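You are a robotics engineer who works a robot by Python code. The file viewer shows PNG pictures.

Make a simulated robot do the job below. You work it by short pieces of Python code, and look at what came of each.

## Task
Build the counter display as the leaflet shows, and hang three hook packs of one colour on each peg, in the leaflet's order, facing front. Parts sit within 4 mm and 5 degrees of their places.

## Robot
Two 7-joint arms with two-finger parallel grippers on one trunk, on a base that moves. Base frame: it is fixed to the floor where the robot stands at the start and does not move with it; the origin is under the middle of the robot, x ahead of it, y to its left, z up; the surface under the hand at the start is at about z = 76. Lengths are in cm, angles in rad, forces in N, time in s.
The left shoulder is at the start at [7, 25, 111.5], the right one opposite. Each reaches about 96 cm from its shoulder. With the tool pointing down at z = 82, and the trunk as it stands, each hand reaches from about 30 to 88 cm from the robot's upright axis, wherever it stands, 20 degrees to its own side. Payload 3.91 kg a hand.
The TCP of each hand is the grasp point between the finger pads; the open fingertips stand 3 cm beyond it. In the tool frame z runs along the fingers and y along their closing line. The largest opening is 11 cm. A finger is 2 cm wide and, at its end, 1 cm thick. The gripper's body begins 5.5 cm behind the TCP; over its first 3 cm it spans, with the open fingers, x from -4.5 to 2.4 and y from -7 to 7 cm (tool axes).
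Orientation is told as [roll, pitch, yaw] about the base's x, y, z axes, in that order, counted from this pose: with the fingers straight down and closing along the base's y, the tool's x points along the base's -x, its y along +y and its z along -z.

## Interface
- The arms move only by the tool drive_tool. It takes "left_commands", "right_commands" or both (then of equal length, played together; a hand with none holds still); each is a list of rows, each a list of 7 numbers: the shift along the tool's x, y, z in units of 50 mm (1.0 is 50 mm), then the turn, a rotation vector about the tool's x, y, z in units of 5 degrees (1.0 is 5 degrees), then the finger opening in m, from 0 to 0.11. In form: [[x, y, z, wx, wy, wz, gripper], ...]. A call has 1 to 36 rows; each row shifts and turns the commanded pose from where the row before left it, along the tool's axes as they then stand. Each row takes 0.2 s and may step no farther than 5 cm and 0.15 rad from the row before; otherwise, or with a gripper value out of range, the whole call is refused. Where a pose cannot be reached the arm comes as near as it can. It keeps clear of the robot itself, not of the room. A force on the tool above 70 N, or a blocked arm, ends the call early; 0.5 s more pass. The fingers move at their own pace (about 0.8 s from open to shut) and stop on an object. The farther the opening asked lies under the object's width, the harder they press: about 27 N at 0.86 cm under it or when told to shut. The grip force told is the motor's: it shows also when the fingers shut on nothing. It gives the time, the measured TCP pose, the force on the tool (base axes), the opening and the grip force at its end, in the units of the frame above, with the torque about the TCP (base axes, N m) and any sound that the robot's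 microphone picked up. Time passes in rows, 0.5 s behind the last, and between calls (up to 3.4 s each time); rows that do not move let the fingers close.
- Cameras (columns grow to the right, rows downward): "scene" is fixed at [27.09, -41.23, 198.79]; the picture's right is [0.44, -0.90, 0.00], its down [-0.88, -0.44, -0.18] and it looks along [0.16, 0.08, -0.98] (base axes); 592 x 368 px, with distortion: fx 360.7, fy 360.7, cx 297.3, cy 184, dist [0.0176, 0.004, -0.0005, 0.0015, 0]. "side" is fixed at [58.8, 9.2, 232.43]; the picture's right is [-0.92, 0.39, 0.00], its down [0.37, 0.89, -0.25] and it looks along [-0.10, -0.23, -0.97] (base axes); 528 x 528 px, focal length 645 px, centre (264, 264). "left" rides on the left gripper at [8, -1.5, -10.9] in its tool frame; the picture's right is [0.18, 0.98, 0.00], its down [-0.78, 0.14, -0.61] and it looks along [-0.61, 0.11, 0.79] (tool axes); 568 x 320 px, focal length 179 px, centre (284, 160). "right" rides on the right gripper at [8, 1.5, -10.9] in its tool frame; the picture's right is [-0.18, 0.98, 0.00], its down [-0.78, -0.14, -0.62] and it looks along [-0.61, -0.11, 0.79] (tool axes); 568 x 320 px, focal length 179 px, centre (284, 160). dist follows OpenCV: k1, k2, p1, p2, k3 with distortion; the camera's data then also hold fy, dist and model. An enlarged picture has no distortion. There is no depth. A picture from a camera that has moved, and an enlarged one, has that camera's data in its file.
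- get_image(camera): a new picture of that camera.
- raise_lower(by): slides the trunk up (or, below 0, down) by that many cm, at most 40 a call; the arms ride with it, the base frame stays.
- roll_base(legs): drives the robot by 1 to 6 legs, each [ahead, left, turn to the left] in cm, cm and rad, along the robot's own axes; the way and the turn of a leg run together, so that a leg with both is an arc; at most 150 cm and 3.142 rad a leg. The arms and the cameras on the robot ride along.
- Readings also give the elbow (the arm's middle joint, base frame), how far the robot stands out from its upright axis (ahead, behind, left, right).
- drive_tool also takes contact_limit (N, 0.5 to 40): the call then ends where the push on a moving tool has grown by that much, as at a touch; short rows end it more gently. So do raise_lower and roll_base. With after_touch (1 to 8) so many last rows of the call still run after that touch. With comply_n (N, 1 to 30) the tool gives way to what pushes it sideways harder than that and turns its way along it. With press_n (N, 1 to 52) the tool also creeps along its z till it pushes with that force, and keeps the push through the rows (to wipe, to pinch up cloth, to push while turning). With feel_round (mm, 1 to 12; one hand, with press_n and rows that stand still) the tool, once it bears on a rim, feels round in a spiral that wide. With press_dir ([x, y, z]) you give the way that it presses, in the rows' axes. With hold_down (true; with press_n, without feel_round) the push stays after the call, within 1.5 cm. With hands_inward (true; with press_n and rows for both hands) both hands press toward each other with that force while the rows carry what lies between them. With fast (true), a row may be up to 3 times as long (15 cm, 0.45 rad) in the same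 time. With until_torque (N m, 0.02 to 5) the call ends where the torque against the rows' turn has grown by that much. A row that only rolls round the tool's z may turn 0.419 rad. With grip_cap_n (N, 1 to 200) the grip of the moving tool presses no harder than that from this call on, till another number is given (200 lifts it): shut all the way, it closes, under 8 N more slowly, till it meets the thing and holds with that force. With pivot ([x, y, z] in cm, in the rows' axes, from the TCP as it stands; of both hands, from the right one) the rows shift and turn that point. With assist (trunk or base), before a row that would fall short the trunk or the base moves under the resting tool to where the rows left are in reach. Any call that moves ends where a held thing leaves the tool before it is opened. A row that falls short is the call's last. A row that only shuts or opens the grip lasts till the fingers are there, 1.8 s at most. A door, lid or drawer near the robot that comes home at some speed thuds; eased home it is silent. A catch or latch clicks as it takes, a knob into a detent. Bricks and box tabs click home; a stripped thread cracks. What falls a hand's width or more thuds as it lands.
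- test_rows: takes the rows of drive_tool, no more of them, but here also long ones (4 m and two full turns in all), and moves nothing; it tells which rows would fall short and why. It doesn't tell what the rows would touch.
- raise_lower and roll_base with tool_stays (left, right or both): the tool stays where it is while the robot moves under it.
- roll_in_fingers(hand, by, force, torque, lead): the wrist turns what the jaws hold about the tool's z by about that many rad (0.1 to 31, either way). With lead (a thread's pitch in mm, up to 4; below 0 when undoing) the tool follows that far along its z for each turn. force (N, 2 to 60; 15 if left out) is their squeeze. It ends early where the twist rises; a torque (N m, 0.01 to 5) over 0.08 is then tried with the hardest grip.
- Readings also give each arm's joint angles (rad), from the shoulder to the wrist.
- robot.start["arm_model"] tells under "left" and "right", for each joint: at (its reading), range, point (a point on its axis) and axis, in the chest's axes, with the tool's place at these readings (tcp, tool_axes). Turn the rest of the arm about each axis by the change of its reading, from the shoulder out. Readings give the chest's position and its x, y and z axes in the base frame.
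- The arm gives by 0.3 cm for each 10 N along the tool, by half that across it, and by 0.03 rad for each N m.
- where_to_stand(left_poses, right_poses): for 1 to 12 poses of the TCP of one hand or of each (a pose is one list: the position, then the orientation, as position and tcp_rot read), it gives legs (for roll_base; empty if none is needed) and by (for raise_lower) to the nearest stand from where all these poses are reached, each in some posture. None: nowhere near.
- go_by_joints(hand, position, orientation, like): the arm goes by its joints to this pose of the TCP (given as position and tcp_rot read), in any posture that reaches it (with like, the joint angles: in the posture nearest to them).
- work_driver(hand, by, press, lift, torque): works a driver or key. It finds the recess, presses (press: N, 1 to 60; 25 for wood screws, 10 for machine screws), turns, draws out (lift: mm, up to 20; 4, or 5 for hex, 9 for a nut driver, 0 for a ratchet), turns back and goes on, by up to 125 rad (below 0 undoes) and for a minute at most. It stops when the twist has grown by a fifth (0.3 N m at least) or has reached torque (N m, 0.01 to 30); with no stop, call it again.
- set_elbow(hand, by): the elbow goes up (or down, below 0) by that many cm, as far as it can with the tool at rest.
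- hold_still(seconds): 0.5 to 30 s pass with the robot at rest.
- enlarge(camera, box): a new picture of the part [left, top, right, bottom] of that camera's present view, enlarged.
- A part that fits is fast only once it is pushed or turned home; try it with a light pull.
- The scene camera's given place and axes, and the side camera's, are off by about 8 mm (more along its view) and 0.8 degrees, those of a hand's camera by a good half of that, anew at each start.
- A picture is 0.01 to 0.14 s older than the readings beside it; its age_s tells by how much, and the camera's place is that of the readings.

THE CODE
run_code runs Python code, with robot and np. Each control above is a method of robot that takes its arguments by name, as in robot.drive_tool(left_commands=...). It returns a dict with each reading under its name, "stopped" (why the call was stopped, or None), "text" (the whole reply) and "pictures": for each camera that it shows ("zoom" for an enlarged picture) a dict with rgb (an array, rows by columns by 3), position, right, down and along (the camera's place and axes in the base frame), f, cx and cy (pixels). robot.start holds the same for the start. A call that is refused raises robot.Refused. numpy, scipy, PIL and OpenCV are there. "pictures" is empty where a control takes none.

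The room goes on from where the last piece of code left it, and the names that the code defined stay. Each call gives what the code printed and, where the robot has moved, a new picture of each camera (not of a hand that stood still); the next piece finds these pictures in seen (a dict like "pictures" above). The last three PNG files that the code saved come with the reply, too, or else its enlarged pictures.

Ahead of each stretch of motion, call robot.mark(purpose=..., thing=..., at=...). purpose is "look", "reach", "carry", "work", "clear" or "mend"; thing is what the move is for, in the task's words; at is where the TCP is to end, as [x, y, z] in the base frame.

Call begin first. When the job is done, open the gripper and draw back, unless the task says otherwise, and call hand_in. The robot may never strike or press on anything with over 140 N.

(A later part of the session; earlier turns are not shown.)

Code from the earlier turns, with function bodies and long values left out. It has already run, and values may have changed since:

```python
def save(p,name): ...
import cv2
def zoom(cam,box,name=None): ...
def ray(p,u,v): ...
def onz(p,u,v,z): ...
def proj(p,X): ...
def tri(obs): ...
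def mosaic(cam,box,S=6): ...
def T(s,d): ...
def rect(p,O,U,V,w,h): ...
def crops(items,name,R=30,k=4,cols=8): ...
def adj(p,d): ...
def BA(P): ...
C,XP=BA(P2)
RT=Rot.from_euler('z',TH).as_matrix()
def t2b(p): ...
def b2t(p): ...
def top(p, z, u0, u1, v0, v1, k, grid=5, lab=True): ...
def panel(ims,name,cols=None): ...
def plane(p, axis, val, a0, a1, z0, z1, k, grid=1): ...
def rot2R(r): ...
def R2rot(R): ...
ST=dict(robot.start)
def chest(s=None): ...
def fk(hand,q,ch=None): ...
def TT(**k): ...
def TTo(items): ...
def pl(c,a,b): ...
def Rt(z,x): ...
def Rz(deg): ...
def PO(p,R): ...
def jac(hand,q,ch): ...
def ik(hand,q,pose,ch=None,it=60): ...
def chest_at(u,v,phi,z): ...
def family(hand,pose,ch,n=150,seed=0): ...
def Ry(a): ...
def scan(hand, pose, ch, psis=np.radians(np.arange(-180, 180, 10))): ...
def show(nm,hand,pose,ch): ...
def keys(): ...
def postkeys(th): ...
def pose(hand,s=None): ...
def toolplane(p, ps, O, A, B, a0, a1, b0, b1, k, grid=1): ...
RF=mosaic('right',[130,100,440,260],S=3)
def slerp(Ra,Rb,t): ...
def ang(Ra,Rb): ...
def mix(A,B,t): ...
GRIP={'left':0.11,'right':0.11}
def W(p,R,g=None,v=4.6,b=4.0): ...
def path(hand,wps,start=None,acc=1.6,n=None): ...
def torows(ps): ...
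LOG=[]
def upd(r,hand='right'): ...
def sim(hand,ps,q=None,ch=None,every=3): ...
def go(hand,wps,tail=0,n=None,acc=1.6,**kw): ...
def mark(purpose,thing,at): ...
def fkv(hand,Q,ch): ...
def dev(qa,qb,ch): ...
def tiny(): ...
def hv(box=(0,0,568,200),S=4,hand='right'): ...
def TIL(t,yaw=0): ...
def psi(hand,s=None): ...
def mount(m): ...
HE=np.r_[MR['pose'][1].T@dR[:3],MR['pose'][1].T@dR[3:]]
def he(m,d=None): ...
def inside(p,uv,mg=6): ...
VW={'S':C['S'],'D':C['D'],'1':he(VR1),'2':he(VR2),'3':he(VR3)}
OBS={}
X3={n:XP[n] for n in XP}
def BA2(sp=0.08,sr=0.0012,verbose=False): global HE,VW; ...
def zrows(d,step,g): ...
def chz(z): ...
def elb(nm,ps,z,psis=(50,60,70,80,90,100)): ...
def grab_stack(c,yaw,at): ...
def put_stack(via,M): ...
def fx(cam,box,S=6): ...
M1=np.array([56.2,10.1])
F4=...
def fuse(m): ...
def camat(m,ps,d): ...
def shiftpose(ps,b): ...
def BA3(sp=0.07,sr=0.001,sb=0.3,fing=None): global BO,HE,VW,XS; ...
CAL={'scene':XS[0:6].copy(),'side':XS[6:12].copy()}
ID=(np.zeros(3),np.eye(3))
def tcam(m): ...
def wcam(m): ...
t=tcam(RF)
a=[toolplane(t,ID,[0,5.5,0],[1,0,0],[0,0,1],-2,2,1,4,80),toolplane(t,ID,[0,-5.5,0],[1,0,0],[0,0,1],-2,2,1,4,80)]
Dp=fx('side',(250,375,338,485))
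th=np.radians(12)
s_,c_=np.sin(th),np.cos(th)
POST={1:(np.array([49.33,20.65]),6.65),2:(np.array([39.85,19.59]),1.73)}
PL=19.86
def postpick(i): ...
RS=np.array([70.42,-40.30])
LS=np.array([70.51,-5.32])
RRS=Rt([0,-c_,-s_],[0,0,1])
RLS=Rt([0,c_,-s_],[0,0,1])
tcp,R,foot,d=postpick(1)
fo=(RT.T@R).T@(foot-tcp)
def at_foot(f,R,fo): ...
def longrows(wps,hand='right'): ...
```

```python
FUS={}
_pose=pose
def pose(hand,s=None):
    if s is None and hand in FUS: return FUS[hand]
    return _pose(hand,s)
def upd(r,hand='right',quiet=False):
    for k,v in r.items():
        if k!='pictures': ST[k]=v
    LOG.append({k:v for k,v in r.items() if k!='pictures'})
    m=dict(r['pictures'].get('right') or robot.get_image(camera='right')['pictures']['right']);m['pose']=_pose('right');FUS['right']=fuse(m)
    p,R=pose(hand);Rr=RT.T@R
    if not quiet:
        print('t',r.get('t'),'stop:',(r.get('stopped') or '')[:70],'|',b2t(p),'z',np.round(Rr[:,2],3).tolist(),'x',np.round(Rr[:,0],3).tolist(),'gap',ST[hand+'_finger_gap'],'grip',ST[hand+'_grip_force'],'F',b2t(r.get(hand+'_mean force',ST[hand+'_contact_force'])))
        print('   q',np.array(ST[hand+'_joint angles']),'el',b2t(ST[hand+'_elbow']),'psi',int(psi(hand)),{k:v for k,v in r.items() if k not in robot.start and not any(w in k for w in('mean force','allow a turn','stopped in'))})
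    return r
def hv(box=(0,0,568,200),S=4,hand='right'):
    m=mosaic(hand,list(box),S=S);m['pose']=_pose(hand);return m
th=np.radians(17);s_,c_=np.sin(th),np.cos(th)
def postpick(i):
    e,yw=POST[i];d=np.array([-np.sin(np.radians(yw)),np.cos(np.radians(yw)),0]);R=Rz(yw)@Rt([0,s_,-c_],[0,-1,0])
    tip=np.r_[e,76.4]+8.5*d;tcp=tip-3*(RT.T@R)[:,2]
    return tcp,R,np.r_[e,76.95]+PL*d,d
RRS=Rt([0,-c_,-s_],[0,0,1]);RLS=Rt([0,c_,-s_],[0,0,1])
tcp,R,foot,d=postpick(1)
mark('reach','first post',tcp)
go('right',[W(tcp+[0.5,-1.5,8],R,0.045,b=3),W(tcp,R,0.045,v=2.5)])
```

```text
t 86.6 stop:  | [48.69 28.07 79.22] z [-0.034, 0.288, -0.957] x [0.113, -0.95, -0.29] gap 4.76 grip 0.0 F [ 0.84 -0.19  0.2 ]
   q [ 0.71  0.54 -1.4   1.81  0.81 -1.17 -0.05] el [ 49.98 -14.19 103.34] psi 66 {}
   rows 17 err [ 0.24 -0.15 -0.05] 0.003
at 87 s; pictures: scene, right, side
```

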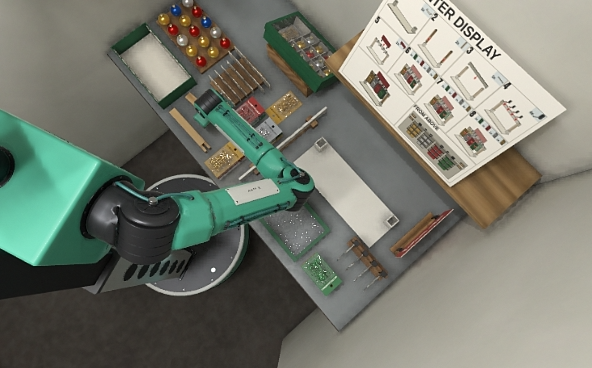

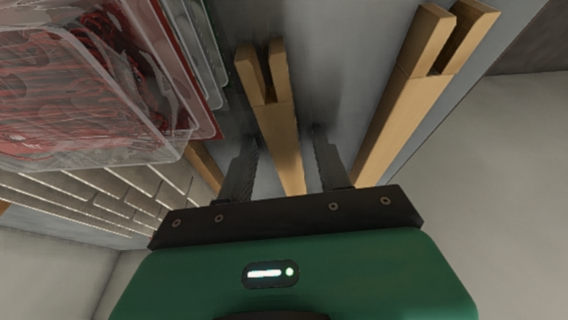

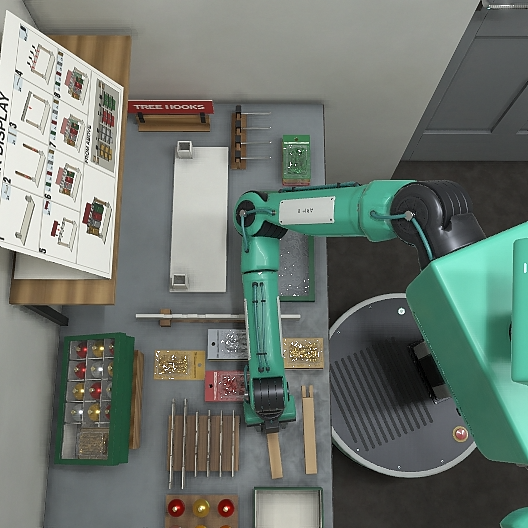

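```python
def grip(cap=None,g=0.0):
    kw={} if cap is None else dict(grip_cap_n=cap)
    r=upd(robot.drive_tool(right_commands=[[0,0,0,0,0,0,g]],**kw));GRIP['right']=g;return r
def tp(): 
    p,R=pose('right');return b2t(p),RT.T@R
def hold_post(i):
    tcp,R,foot,d=postpick(i);p,Rr=tp();fo=Rr.T@(foot-p);ax=Rr.T@(-d);fo[1]=0;ax[1]=0;ax/=np.linalg.norm(ax);return fo,ax
def upright(ax,side):
    # tool orientation that stands the held axis ax upright, closing along u; side=-1: fingers point to -v
    A=np.column_stack([ax,[0,1,0],np.cross(ax,[0,1,0])]);yv=np.array([-1.,0,0]) if side<0 else np.array([1.,0,0])
    B=np.column_stack([[0,0,1],yv,np.cross([0,0,1],yv)]);return Rz(-0.15)@RT@B@A.T
grip(30)
fo,ax=hold_post(1);print(fo,ax)
Rf=upright(ax,-1);print(RT.T@Rf)
tgt=at_foot([*RS,82.4],Rf,fo);print(tgt)
p,_=tp();R=pose('right')[1]
mark('carry','first post',at_foot([*RS,76.9],Rf,fo))
go('right',[W(p+[0,0,11],None,v=3.5,b=4),W([54,2,99],slerp(R,Rf,0.55),b=10),W(tgt+[-1,2,3.5],Rf,b=3),W(tgt,Rf,v=2)],tail=2)
```

```text
t 87.1 stop:  | [48.67 28.09 79.29] z [-0.035, 0.288, -0.957] x [0.111, -0.95, -0.29] gap 2.5 grip 26.8 F [0.04 0.08 0.05]
   q [ 0.71  0.54 -1.4   1.81  0.81 -1.17 -0.05] el [ 50.07 -13.86 103.02] psi 66 {}
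[-11.19   0.     5.84] [ 0.96  0.   -0.29]
[[-0.   -1.   -0.  ]
 [-0.29  0.   -0.96]
 [ 0.96  0.   -0.29]]
[ 70.43 -37.96  94.8 ]
t 91.9 stop:  | [ 70.28 -37.84  95.06] z [-0.007, -0.956, -0.292] x [-0.007, -0.292, 0.957] gap 2.5 grip 27.4 F [ 0.42 -0.13 -1.16]
   q [ 1.47  1.26 -2.25  1.54  0.7  -1.81 -0.59] el [ 48.1  -35.05 126.59] psi 124 {}
   rows 23 err [-0.15  0.12  0.26] 0.007
at 92 s; pictures: scene, right, side
```

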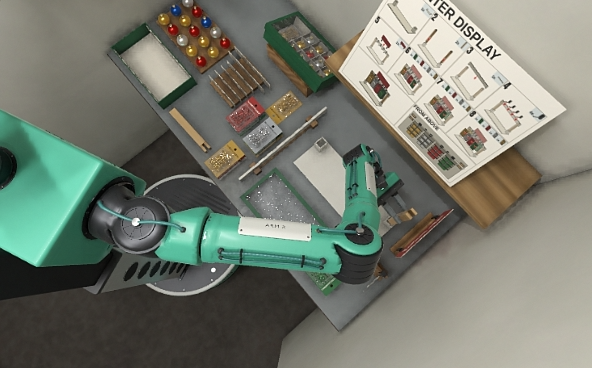

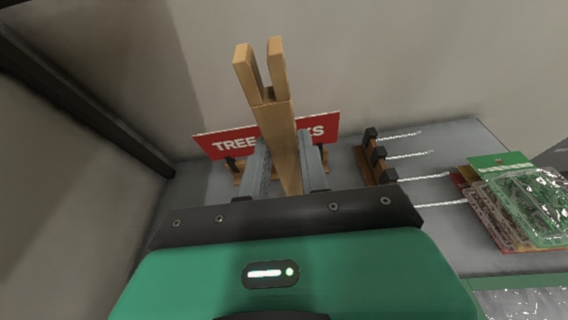

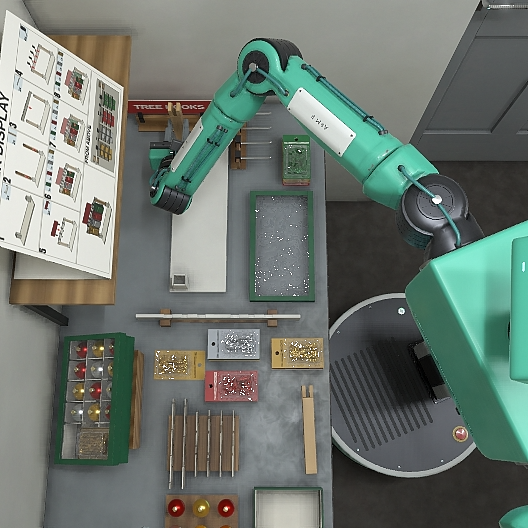

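```python
def fz(cam,X,S=6):
    W_,H_={'scene':(592,368),'side':(528,528)}[cam];u,v=proj(adj(robot.start['pictures'][cam],CAL[cam]),t2b(X))
    w,h=W_/S,H_/S;x=float(np.clip(u-w/2,0,W_-w));y=float(np.clip(v-h/2,0,H_-h))
    return adj(zoom(cam,[x,y,x+w,y+h]),CAL[cam])
def boxsegs(c,R,h):
    V=[np.array(c)+R@(np.array([i,j,k])*h) for i in(-1,1) for j in(-1,1) for k in(-1,1)]
    return [(V[a],V[b]) for a in range(8) for b in range(a+1,8) if bin(a^b).count('1')==1]
def over(p,segsets,cen,R=120,k=3,tf=t2b):
    u,v=proj(p,tf(cen));M=np.array([[k,0,k*(R-u)],[0,k,k*(R-v)]],float)
    im=cv2.warpAffine(p['rgb'],M,(int(2*R*k),int(2*R*k)),flags=cv2.INTER_CUBIC).copy()
    for segs,col in segsets:
        for a,b in segs:
            q=(proj(p,tf(np.array([a,b])))-[u-R,v-R])*k
            n=max(2,int(np.linalg.norm(q[1]-q[0])/7))
            for t in np.linspace(0,1,min(n,400)):
                x=q[0]+(q[1]-q[0])*t;cv2.circle(im,(int(round(x[0])),int(round(x[1]))),1,col,-1)
    return im
def postsegs(fo,ax):
    p,Rr=tp();a=Rr@ax;y=Rr[:,1];f=p+Rr@fo;return boxsegs(f+a*PL/2,np.column_stack([y,np.cross(a,y),a]),np.array([1.25,1.0,PL/2])),f,a
def socksegs(S): return boxsegs([*S,81.45],np.eye(3),np.array([1.72,1.43,0]))
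sg,f,a=postsegs(fo,ax);print(f,a)
S_=fz('scene',[*RS,88]);D_=fz('side',[*RS,92]);H_=wcam(hv((200,20,342,200),S=4))
ss=[(sg,(0,255,255)),(socksegs(RS),(255,0,255))]
panel([over(S_,ss,[*RS,90],R=130,k=2.6),over(D_,ss,[*RS,98],R=130,k=2.6),over(H_,ss[:1],f+a*15,R=340,k=1)],'a.png')
```

```text
[ 70.31 -40.16  82.66] [-0. -0.  1.]
at 92 s; pictures: none, as the robot has not moved
```

View /workdir/runs/start0/a.png

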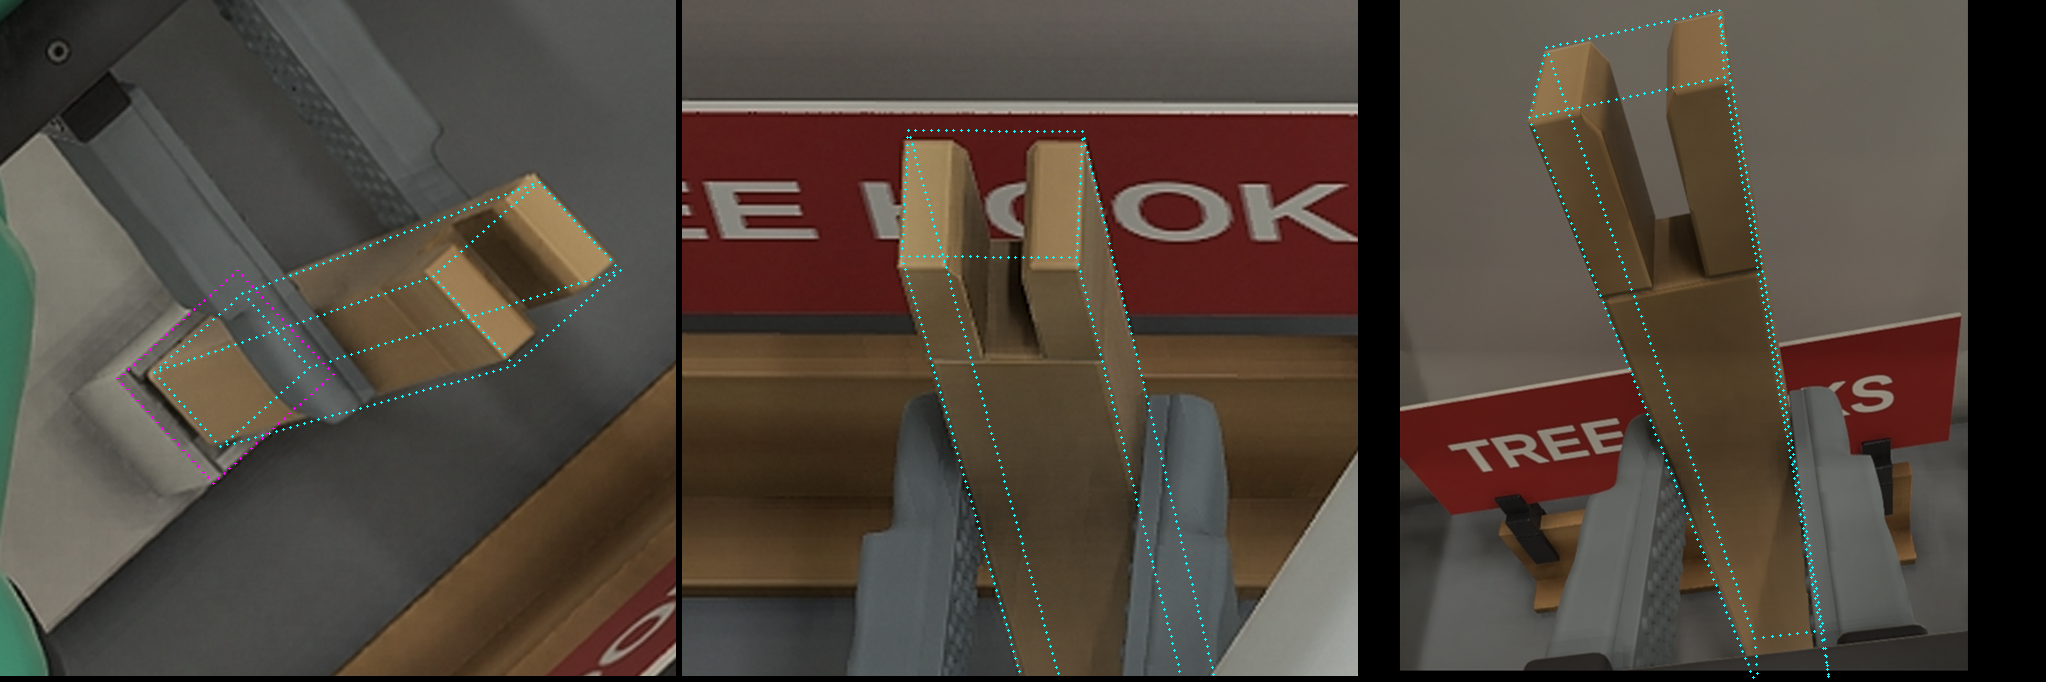

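```python
def drow(d,g=None,R=None):
    R=pose('right')[1] if R is None else R;return [float(x) for x in R.T@t2b(d)/5]+[0,0,0,GRIP['right'] if g is None else g]
def lower(corr,depth,limit,first=0.6,step=0.4,**kw):
    rows=[drow([corr[0]/2,corr[1]/2,-first/2])]*2+[drow([0,0,-0.2])]*4
    n=int(np.ceil((depth-first-0.8)/step));rows+=[drow([0,0,-(depth-first-0.8)/n])]*n
    return upd(robot.drive_tool(right_commands=rows,contact_limit=limit,**kw))
mark('work','first post into the right socket',at_foot([*RS,76.9],Rf,fo))
r=lower([0.16,-0.22],6.1,7)
print(postsegs(fo,ax)[1])
```

```text
t 96.1 stop: stopped in row 18 (right hand): the force on the tool changed by as mu | [ 70.37 -38.16  89.54] z [-0.007, -0.957, -0.289] x [-0.005, -0.289, 0.957] gap 2.5 grip 27.2 F [-0.01  0.54  1.5 ]
   q [ 1.33  1.16 -2.23  1.41  0.75 -1.71 -0.52] el [ 50.33 -32.5  123.8 ] psi 130 {}
[ 70.39 -40.51  77.14]
at 96 s; pictures: scene, right, side
```

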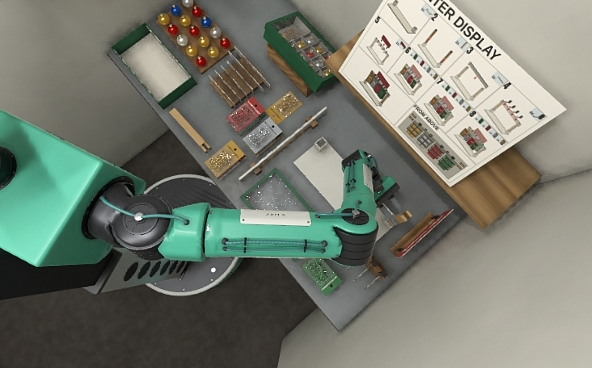

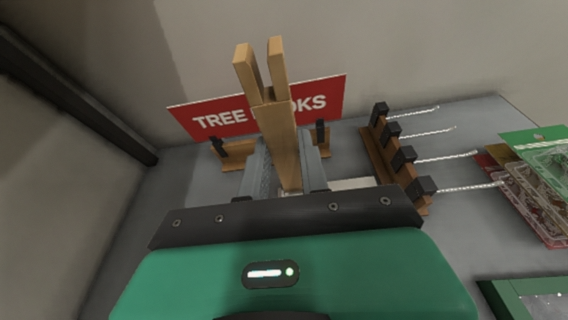

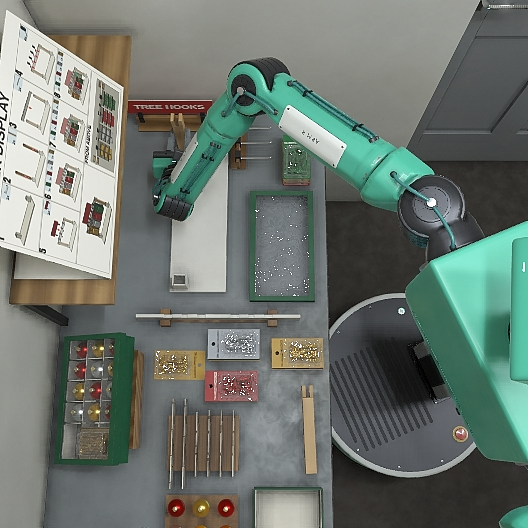

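```python
def press(N,n=4,d=(0,0,-1)):
    R=pose('right')[1];r=robot.drive_tool(right_commands=[[0,0,0,0,0,0,GRIP['right']]]*n,press_n=N,press_dir=[float(x) for x in R.T@t2b(d)]);upd(r)
    if 'sound' in r['text'] or 'click' in r['text']: print(r['text'][-300:])
    return r
r=press(15);print(postsegs(fo,ax)[1])
```

```text
t 97.0 stop:  | [ 70.37 -38.06  89.56] z [-0.006, -0.96, -0.281] x [-0.008, -0.281, 0.96] gap 2.5 grip 26.7 F [-0.31  0.6   9.46]
   q [ 1.32  1.16 -2.23  1.4   0.74 -1.72 -0.51] el [ 50.55 -32.36 123.71] psi 130 {}
[ 70.42 -40.52  77.18]
at 97 s; pictures: scene, side
```

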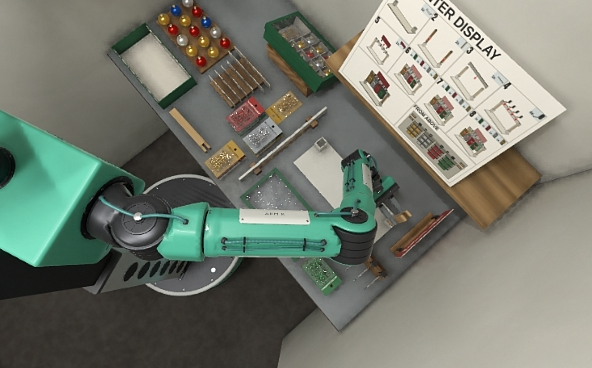

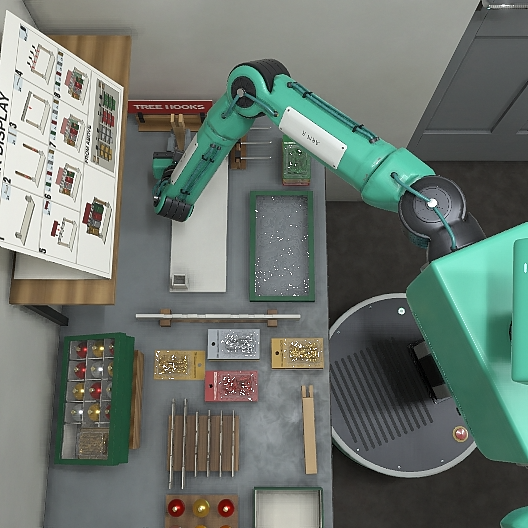

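```python
p,Rr=tp();R=pose('right')[1]
mark('clear','first post',p+[0,6,2])
grip(g=0.045)
tcp,R2,foot,d=postpick(2)
mark('reach','second post',tcp)
wps=[W(p+[0,7,2],R,0.045,b=2.5),W([54,2,96],slerp(R,R2,0.6),b=10),W(tcp+[0,-1.5,8],R2,b=3),W(tcp,R2,v=2.5)]
go('right',wps)
S_=fz('scene',[*RS,88]);D_=fz('side',[*RS,92])
def pbox(S,z0=76.95): return boxsegs([*S,z0+PL/2],np.eye(3),np.array([1.25,1,PL/2]))
ss=[(pbox(RS),(0,255,255)),(socksegs(RS),(255,0,255))]
panel([over(S_,ss,[*RS,88],R=120,k=2.6),over(D_,ss,[*RS,90],R=140,k=2.2)],'b.png')
```

```text
t 98.5 stop:  | [ 70.51 -37.91  89.54] z [-0.009, -0.961, -0.278] x [-0.002, -0.278, 0.961] gap 4.5 grip 0.0 F [-0.5   0.25 -0.27]
   q [ 1.32  1.16 -2.23  1.41  0.75 -1.73 -0.52] el [ 50.55 -32.36 123.71] psi 130 {}
t 103.9 stop:  | [39.27 27.01 79.42] z [-0.007, 0.3, -0.954] x [0.034, -0.953, -0.3] gap 4.5 grip 0.0 F [ 0.29 -0.96  0.3 ]
   q [ 0.92  0.51 -1.83  2.    0.64 -1.07  0.5 ] el [ 54.03 -11.23 107.43] psi 78 {}
   rows 21 err [-0.35 -0.2   0.15] 0.010
at 104 s; pictures: scene, right, side, b.png
```

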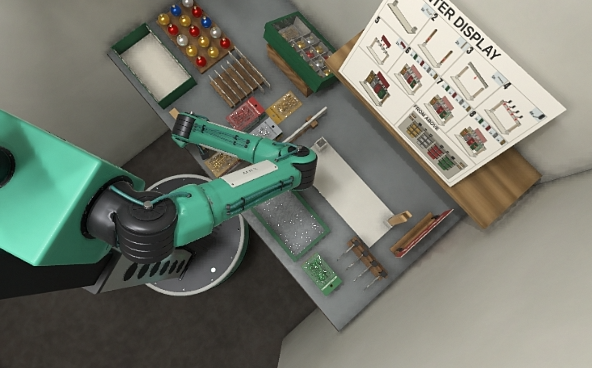

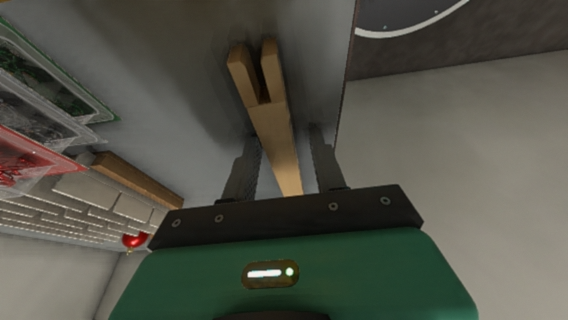

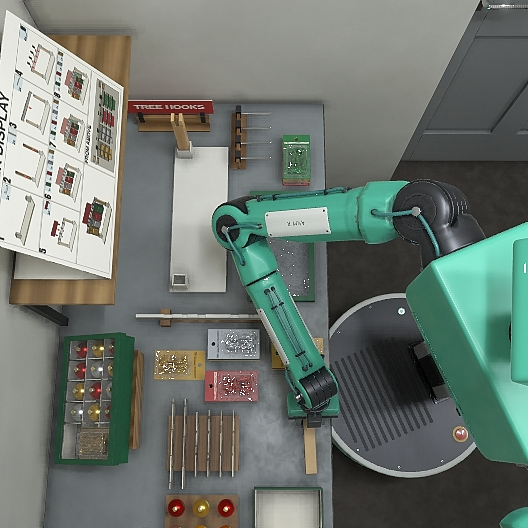

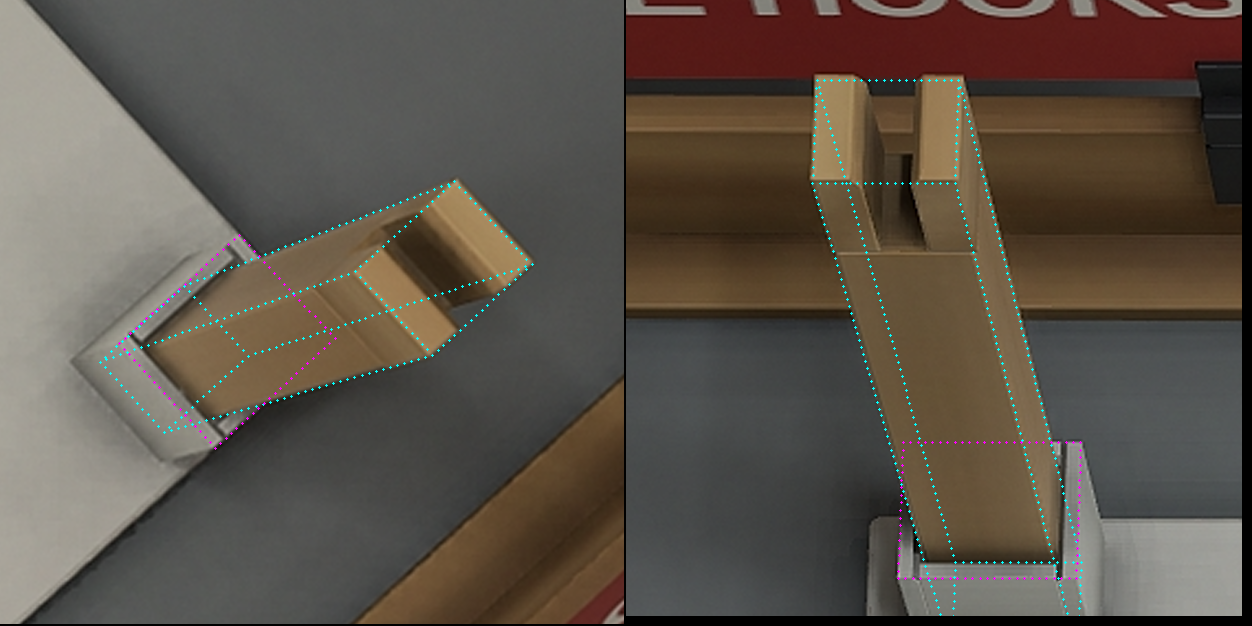

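```python
OB={'table':(34,100,-56,74,60,75.95),'shelf':(79.4,100,-54,6.3,107,137),'wall':(-50,100,-70,-55.7,0,200),'lid':(37.6,53.7,-29.5,-0.7,75,78.2),'base':(59.4,73.5,-42.2,-3.2,75,76.95),
'ls':(68.8,72.25,-6.75,-3.9,75,81.45),'rs':(68.7,72.15,-41.75,-38.85,75,81.45),'rpost':(69.1,71.7,-41.35,-39.3,75,96.9),'rail0':(41.4,80.7,3.0,3.9,75,80.6),'d':(36,48.4,8.7,15.9,75,83),'M1':(51.3,63.6,6.6,13.7,75,83),'M2':(51.6,63.9,16.3,23.4,75,83),
'F':(38,45.2,-44.3,-31.8,75,83),'div':(55.8,72.5,25.1,43,75,80.7),'pegs':(48,57.6,-51.4,-36.9,75,82.5),'hdr':(63,85,-49.3,-48.8,75,89.2),'gift':(79,99.5,6,38,75,92),'box':(37,53,42.5,70,75,81.5)}
def bdist(X,b):
    lo=np.array(b[0::2]);hi=np.array(b[1::2]);return np.linalg.norm(np.maximum(0,np.maximum(lo-X,X-hi)),axis=-1)
def handpts(gap):
    g=gap/2;P_=[[x,sg*y,z] for sg in(-1,1) for x in(-1,1) for z,y in((3,g),(3,g+.9),(0.4,g+.9),(0.3,g+1.35),(-2,g+1.35),(-4.5,g+1.7))]
    P_+=[[x,y,z] for x in(-4.5,-1,2.4) for y in np.linspace(-7,7,8) for z in(-5.5,-8.5,-11)]
    P_+=[[x,y,z] for x in(7,10.7) for y in(-0.5,3.7) for z in(-9.5,-13.5)]
    P_+=[[4.6*np.cos(a),4.6*np.sin(a),z] for a in np.arange(8)*np.pi/4 for z in(-14,-19,-23)]
    return np.array(P_,float)
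def clear(ps,held=None,skip=(),thr=1.5):
    out={}
    for i,P_ in enumerate(ps):
        p,R=b2t(P_[0]),RT.T@P_[1]
        for nm,pts in(('hand',handpts(max(P_[2]*100,ST['right_finger_gap'] if P_[2]==0 else 0))),('held',held)):
            if pts is None: continue
            X=pts@R.T+p
            for k,b in OB.items():
                if k in skip: continue
                dd=bdist(X,b).min()
                if dd<thr and dd<out.get((nm,k),(99,))[0]: out[nm,k]=(round(float(dd),1),i)
    print('near:',out,'of',len(ps))
def jmid(goal,ts,psi_=65):
    q0=np.array(ST['right_joint angles']);q1=scan('right',goal,chest(),np.radians([psi_]))[0][0][0][0]
    p,R,_,_=fkv('right',q0+(q1-q0)*np.array(ts)[:,None],chest());print('q1',q1,p);return [RT@r for r in R]
grip(30)
fo,ax=hold_post(2);print(fo,ax)
Rf=upright(ax,+1);tgt=at_foot([*LS,82.4],Rf,fo);p,_=tp();print(tgt)
Ra,Rb=jmid(PO(tgt,Rf),[0.33,0.67]);print(RT.T@Ra,RT.T@Rb)
wps=[W(p+[0,0,11],None,v=3.5,b=4),W([50,16,96],Ra,b=10),W([62,2,98],Rb,b=10),W(tgt+[-0.5,-0.5,3],Rf,b=2.5),W(tgt,Rf,v=2)]
held=np.array([fo+ax*t+np.array([0,y,0])+np.cross(ax,[0,1,0])*z for t in np.linspace(0,PL,9) for y in(-1.25,1.25) for z in(-1,1)])
ps=path('right',wps);clear(ps,held);print(robot.test_rows(right_commands=torows(ps)[:36])['text'])
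```

```text
t 104.7 stop:  | [39.26 26.97 79.5 ] z [-0.01, 0.3, -0.954] x [0.033, -0.953, -0.3] gap 2.52 grip 27.2 F [ 0.08  0.01 -0.23]
   q [ 0.92  0.51 -1.82  2.    0.64 -1.07  0.5 ] el [ 54.03 -11.23 107.43] psi 78 {}
[-11.13   0.     6.16] [ 0.95  0.   -0.3 ]
[70.5  -7.87 94.87]
q1 [-0.04  0.92  0.03  1.45  2.21 -1.28  1.56] [[47.68 24.38 80.67]
 [59.69 12.38 84.57]]
[[-0.86 -0.42 -0.3 ]
 [-0.5   0.78  0.36]
 [ 0.08  0.46 -0.88]] [[-0.68  0.64 -0.35]
 [ 0.27  0.67  0.7 ]
 [ 0.68  0.38 -0.63]]
near: {('hand', 'table'): (0.4, 0), ('held', 'table'): (0.0, 0), ('held', 'ls'): (1.0, 29)} of 30
every row is in reach
at 105 s; pictures: scene, right, side
```

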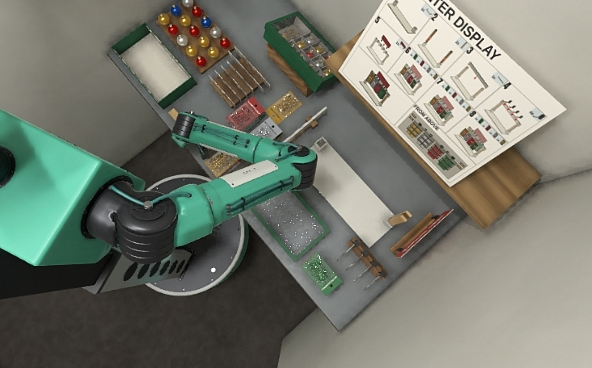

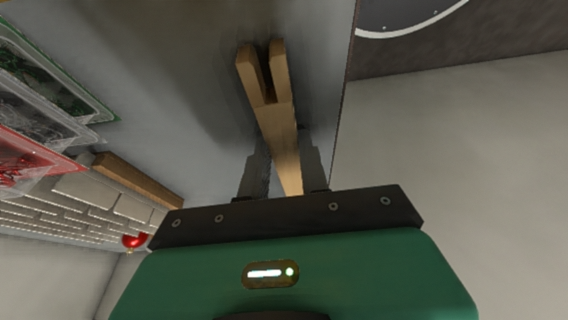

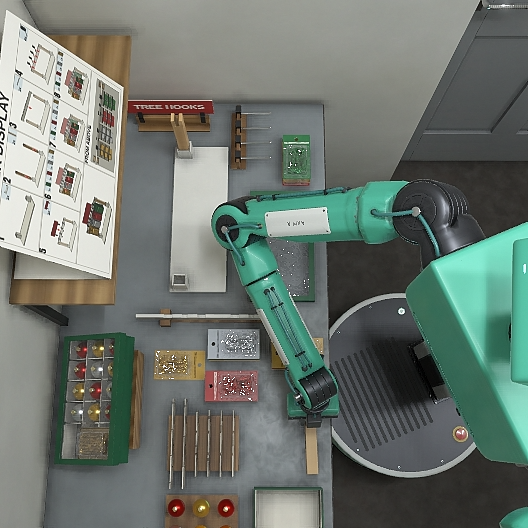

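```python
mark('carry','second post',at_foot([*LS,76.95],Rf,fo))
go('right',wps,tail=2)
sg,f,a=postsegs(fo,ax);print(f,a)
S_=fz('scene',[*LS,88]);D_=fz('side',[*LS,90])
ss=[(sg,(0,255,255)),(socksegs(LS),(255,0,255))]
panel([over(S_,ss,[*LS,91],R=140,k=2.6),over(D_,ss,[*LS,91],R=140,k=2.6)],'c.png')
```

```text
t 111.9 stop:  | [70.48 -7.81 94.9 ] z [0.003, 0.956, -0.293] x [-0.006, 0.293, 0.956] gap 2.52 grip 27.1 F [ 0.09  0.15 -0.81]
   q [ 0.23  1.29 -0.7   1.46  2.82 -1.02  1.18] el [ 40.09 -39.11 117.97] psi 100 {}
   rows 31 err [-0.02  0.05  0.04] 0.010
[70.57 -5.18 82.45] [-0.01 -0.01  1.  ]
at 112 s; pictures: scene, right, side, c.png
```

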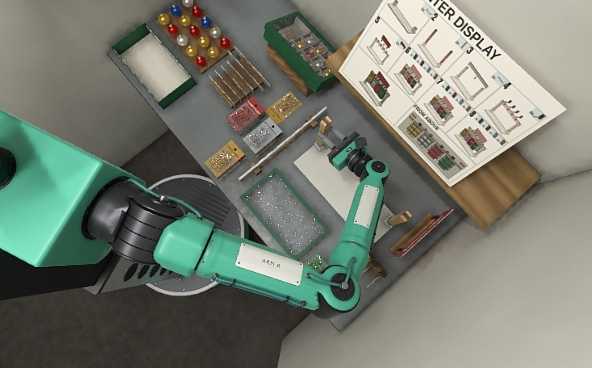

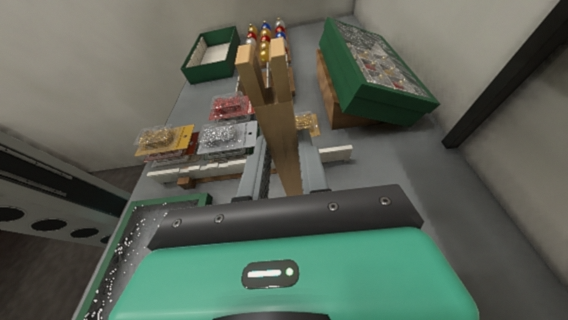

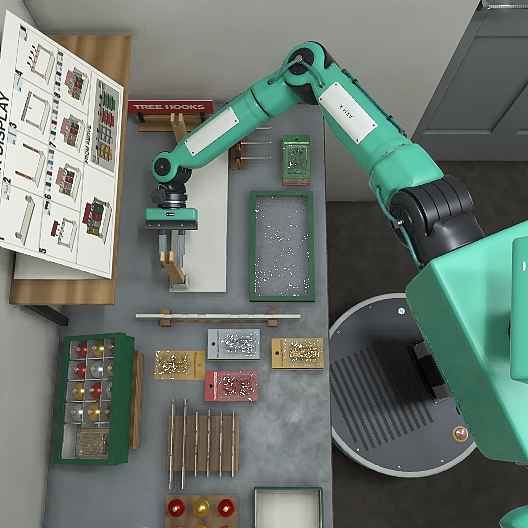

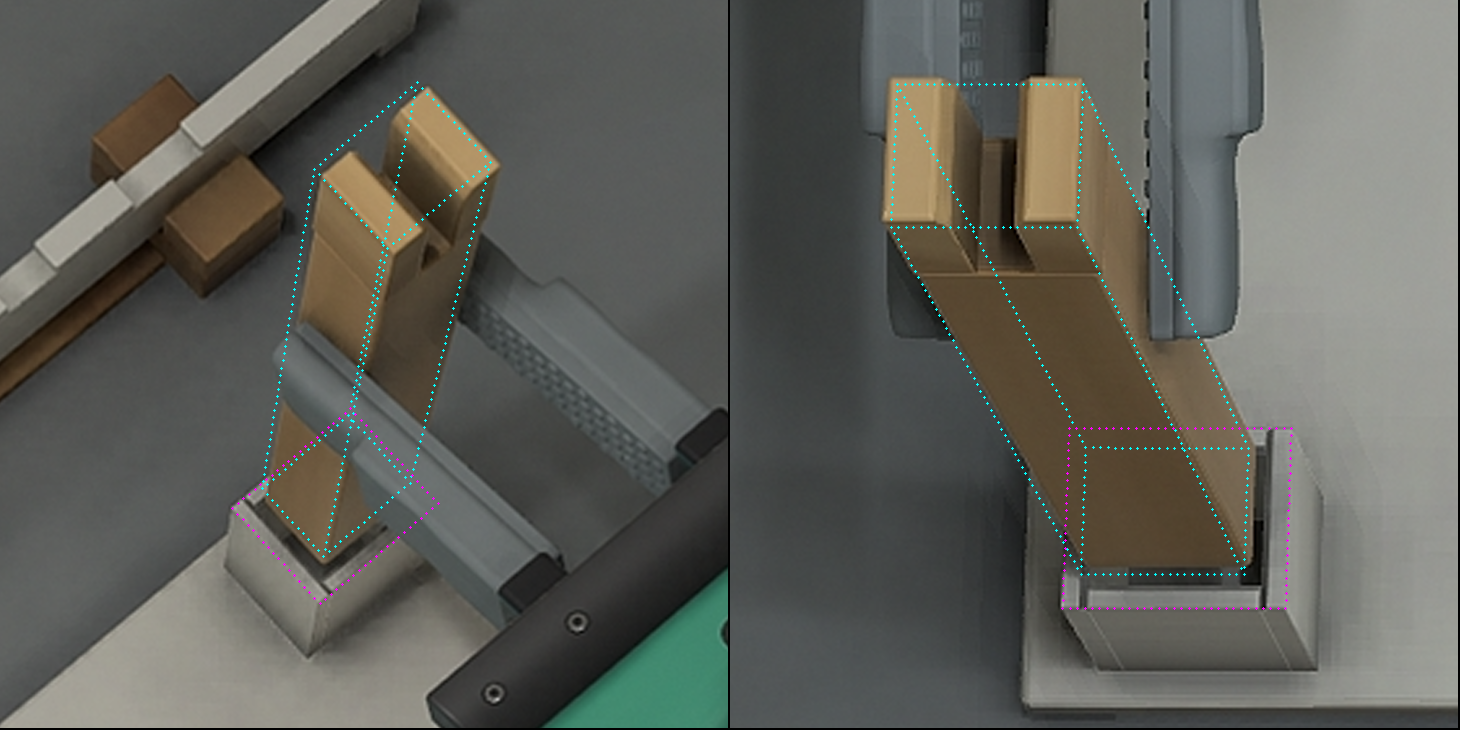

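```python
print(robot.test_rows(right_commands=[drow([0,0,-0.5])]*12)['text'])
mark('work','second post into the left socket',at_foot([*LS,76.95],Rf,fo))
r=lower([0.0,-0.05],6.0,9)
print(postsegs(fo,ax)[1])
```

```text
every row is in reach
t 116.1 stop: stopped in row 18 (right hand): the force on the tool changed by as mu | [70.43 -7.91 89.78] z [0.005, 0.957, -0.29] x [-0.002, 0.29, 0.957] gap 2.51 grip 27.0 F [0.35 0.47 1.7 ]
   q [ 0.04  1.04 -0.32  1.34  2.48 -1.15  1.31] el [ 37.12 -36.11 108.88] psi 82 {}
[70.48 -5.24 77.34]
at 116 s; pictures: scene, right, side
```

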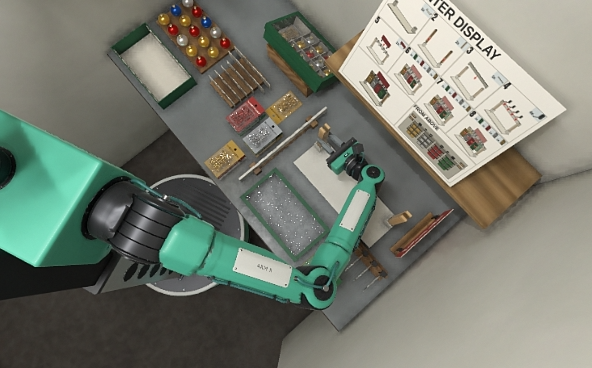

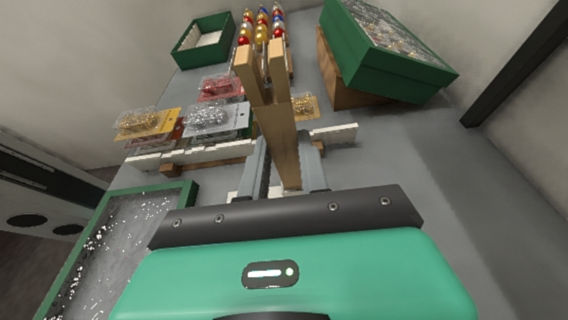

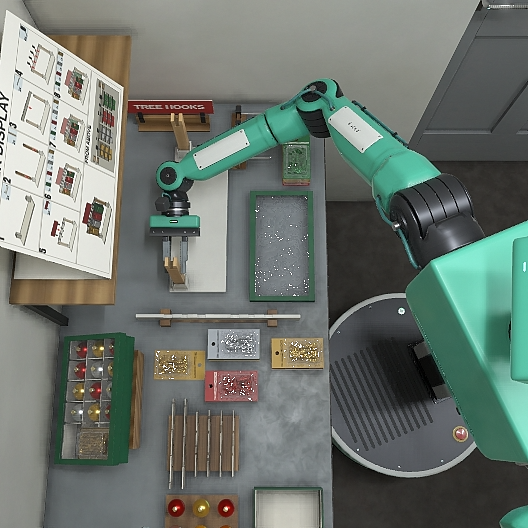

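```python
S_=fz('scene',[*LS,88]);D_=fz('side',[*LS,90])
VR7=hv((60,20,380,220),S=5);v7=wcam(VR7)
panel([top(p_,96.85,68,73,-8,-3,80,1) for p_ in(S_,D_,v7)],'a.png')
panel([plane(v7,'v',3.05,39,63,75,82,45),plane(v7,'v',3.05,60,84,75,82,45),plane(C['R'],'v',3.05,39,63,75,82,45)],'b.png',1)
```

```text
at 116 s; pictures: a.png, b.png
```

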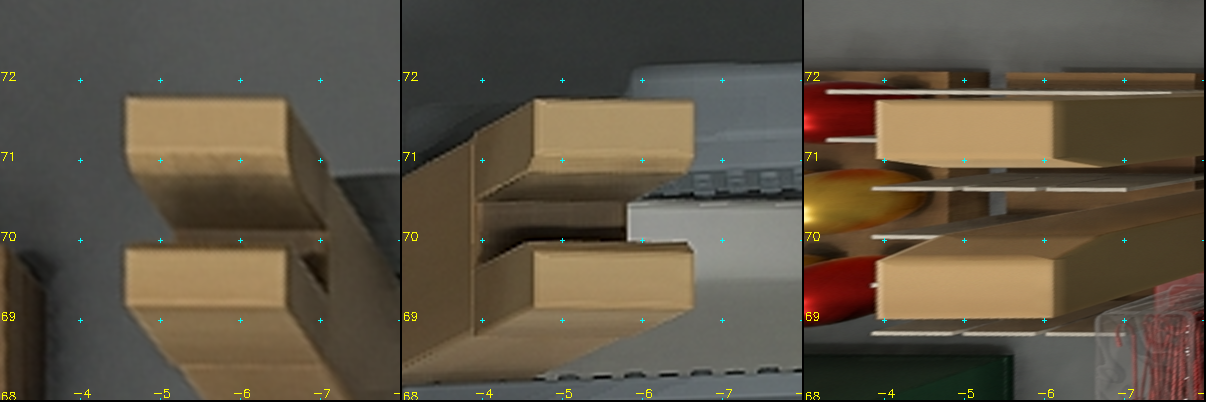

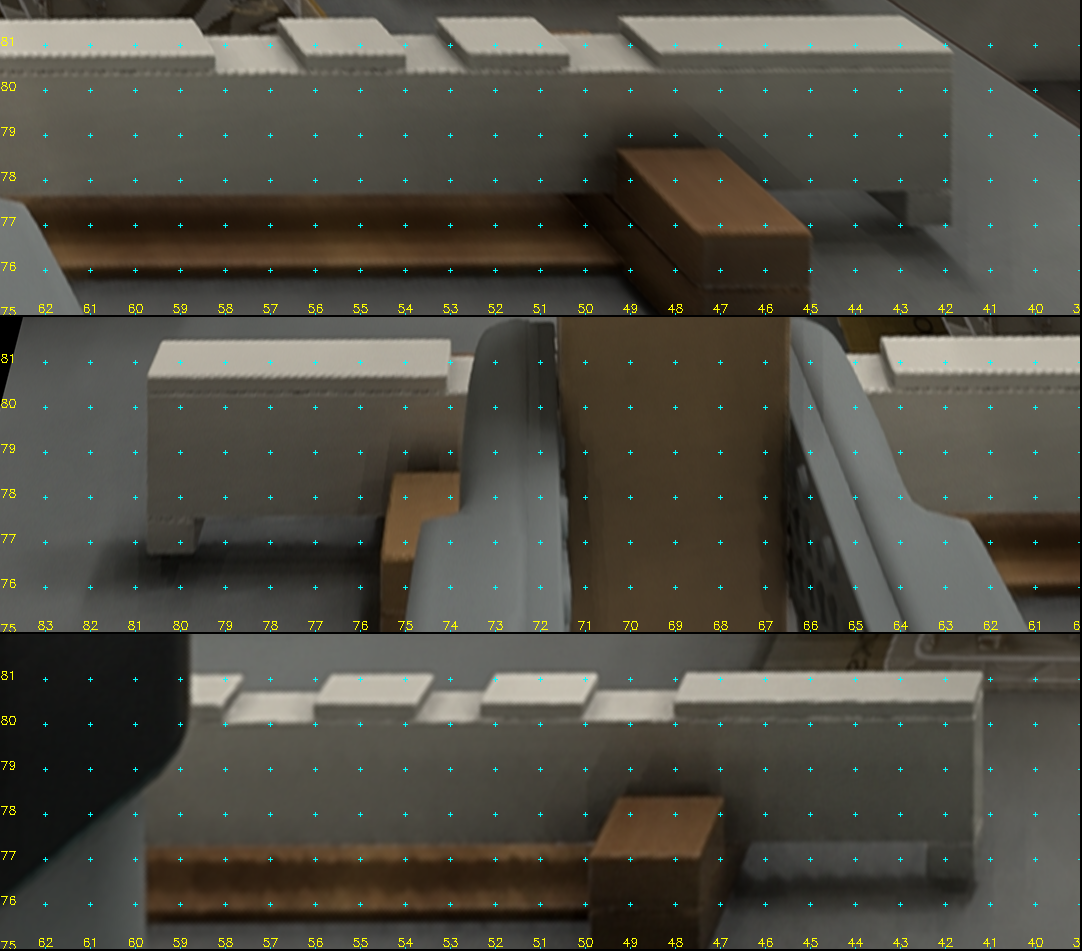

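```python
Dr=fx('side',(128,290,310,378));Sr=fx('scene',(235,100,335,190))
panel([np.rot90(top(p_,80.6,40,82,2,5,40,1)).copy() for p_ in(Dr,Sr)],'a.png',1)
OB['lpost']=(69.2,71.8,-6.6,-4.4,75,97.05)
p,Rr=tp();R=pose('right')[1]
rp=np.array([61.05,3.45,81.4])
Ra,=jmid(PO(rp,TIL(0)),[0.5])
wps=[W(p+[-0.0,-3.5,2],R,0.045,b=1.5),W(p+[-7,-3.5,4],R,0.04,b=3),W([57,-3,95],Ra,0.03,b=5),W(rp+[-1,0,7],TIL(0),0.026,b=3),W(rp+[0,0,3.2],TIL(0),0.026,v=2.5)]
GRIP['right']=0.045;ps=path('right',wps);GRIP['right']=0.0;clear(ps);print(robot.test_rows(right_commands=torows(ps)[:36])['text'])
```

```text
q1 [ 0.33  0.83 -0.72  1.83  0.83 -1.52  1.07] [[60.02 -0.12 81.74]]
near: {('hand', 'lpost'): (0.9, 1), ('hand', 'M1'): (0.9, 19), ('hand', 'rail0'): (1.3, 19)} of 20
every row is in reach
at 116 s; pictures: scene, side, a.png
```

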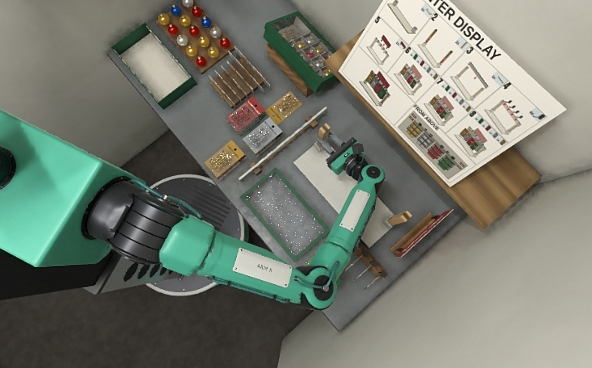

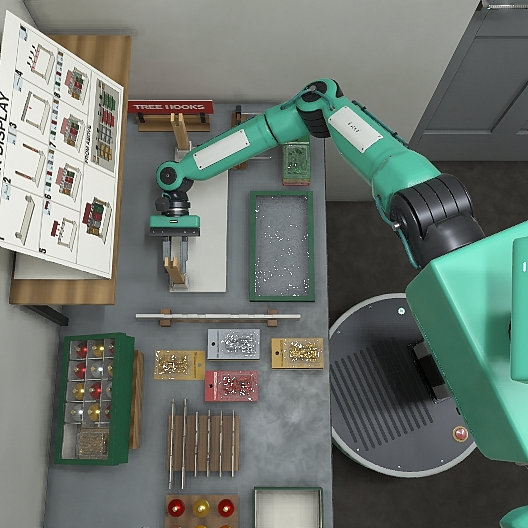

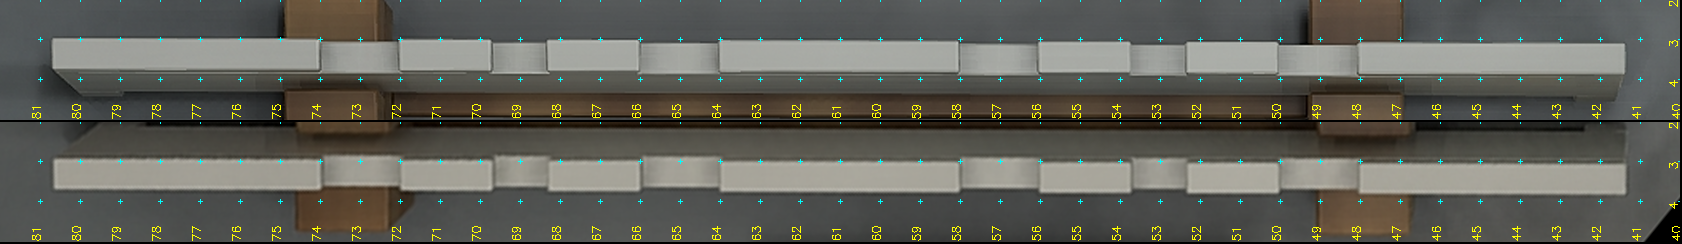

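```python
mark('clear','second post',p+[-7,-3.5,4])
grip(g=0.045)
rp=np.array([61.03,3.4,81.4]);Rp=TIL(0,-0.15)
mark('reach','rail',rp)
wps=[W(p+[-0.0,-3.5,2],R,0.045,b=1.5),W(p+[-7,-3.5,4],R,0.04,b=3),W([57,-3,95],Ra,0.03,b=5),W(rp+[-0.5,-0.2,7.5],Rp,0.024,b=3),W(rp,Rp,0.024,v=2)]
go('right',wps,tail=1)
```

```text
t 116.7 stop:  | [70.32 -8.07 89.72] z [0.002, 0.956, -0.292] x [-0.0, 0.292, 0.956] gap 4.49 grip 0.1 F [0.17 0.55 0.46]
   q [ 0.04  1.05 -0.32  1.34  2.48 -1.15  1.31] el [ 36.87 -36.08 109.1 ] psi 82 {}
t 121.3 stop:  | [61.01  3.41 81.35] z [-0.001, -0.006, -1.0] x [-1.0, 0.007, 0.001] gap 2.4 grip 0.0 F [0.2 0.3 0.3]
   q [ 0.39  0.88 -0.83  1.84  0.87 -1.47  1.13] el [ 43.23 -28.9  105.48] psi 70 {}
   rows 22 err [-0.02  0.01 -0.05] 0.007
at 121 s; pictures: scene, right, side
```

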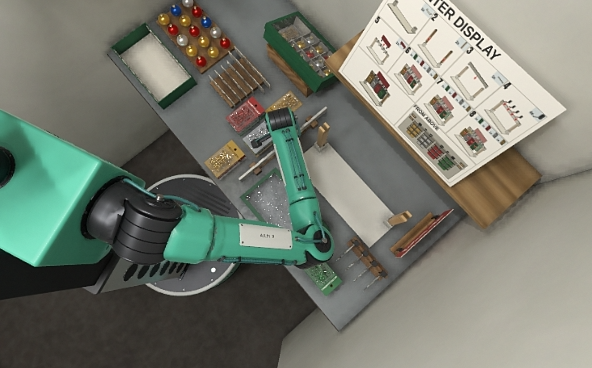

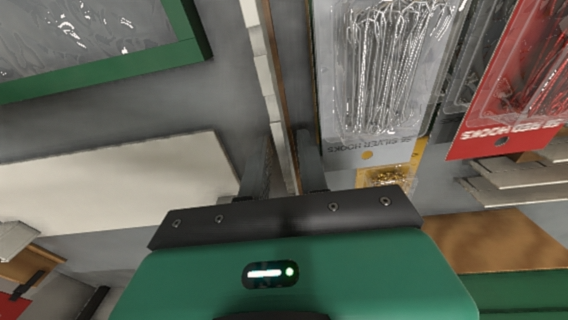

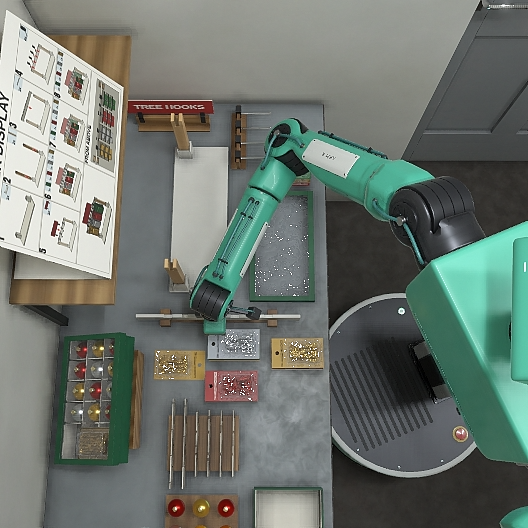

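```python
grip(30)
p,Rr=tp()
rc=Rr.T@(np.array([61.03,3.4,80.6])-p);rc[1]=0;ra=Rr.T@np.array([1,0,0.]);ra[1]=0;ra/=np.linalg.norm(ra);print(rc,ra)
ims=[]
for S in(LS,RS):
    for cam in('scene','side'):
        ims.append(top(fz(cam,[*S,97]),97.0,68.5,72.5,round(S[1])-2.5,round(S[1])+2,100,0.5))
panel(ims,'a.png',4)
```

```text
t 121.8 stop:  | [61.03  3.42 81.32] z [-0.003, -0.006, -1.0] x [-1.0, 0.007, 0.003] gap 0.79 grip 27.0 F [-0.13 -0.28 -0.18]
   q [ 0.39  0.88 -0.83  1.84  0.87 -1.47  1.13] el [ 43.23 -28.9  105.48] psi 70 {}
[-0.01  0.    0.72] [-1.  0. -0.]
at 122 s; pictures: scene, right, side, a.png
```

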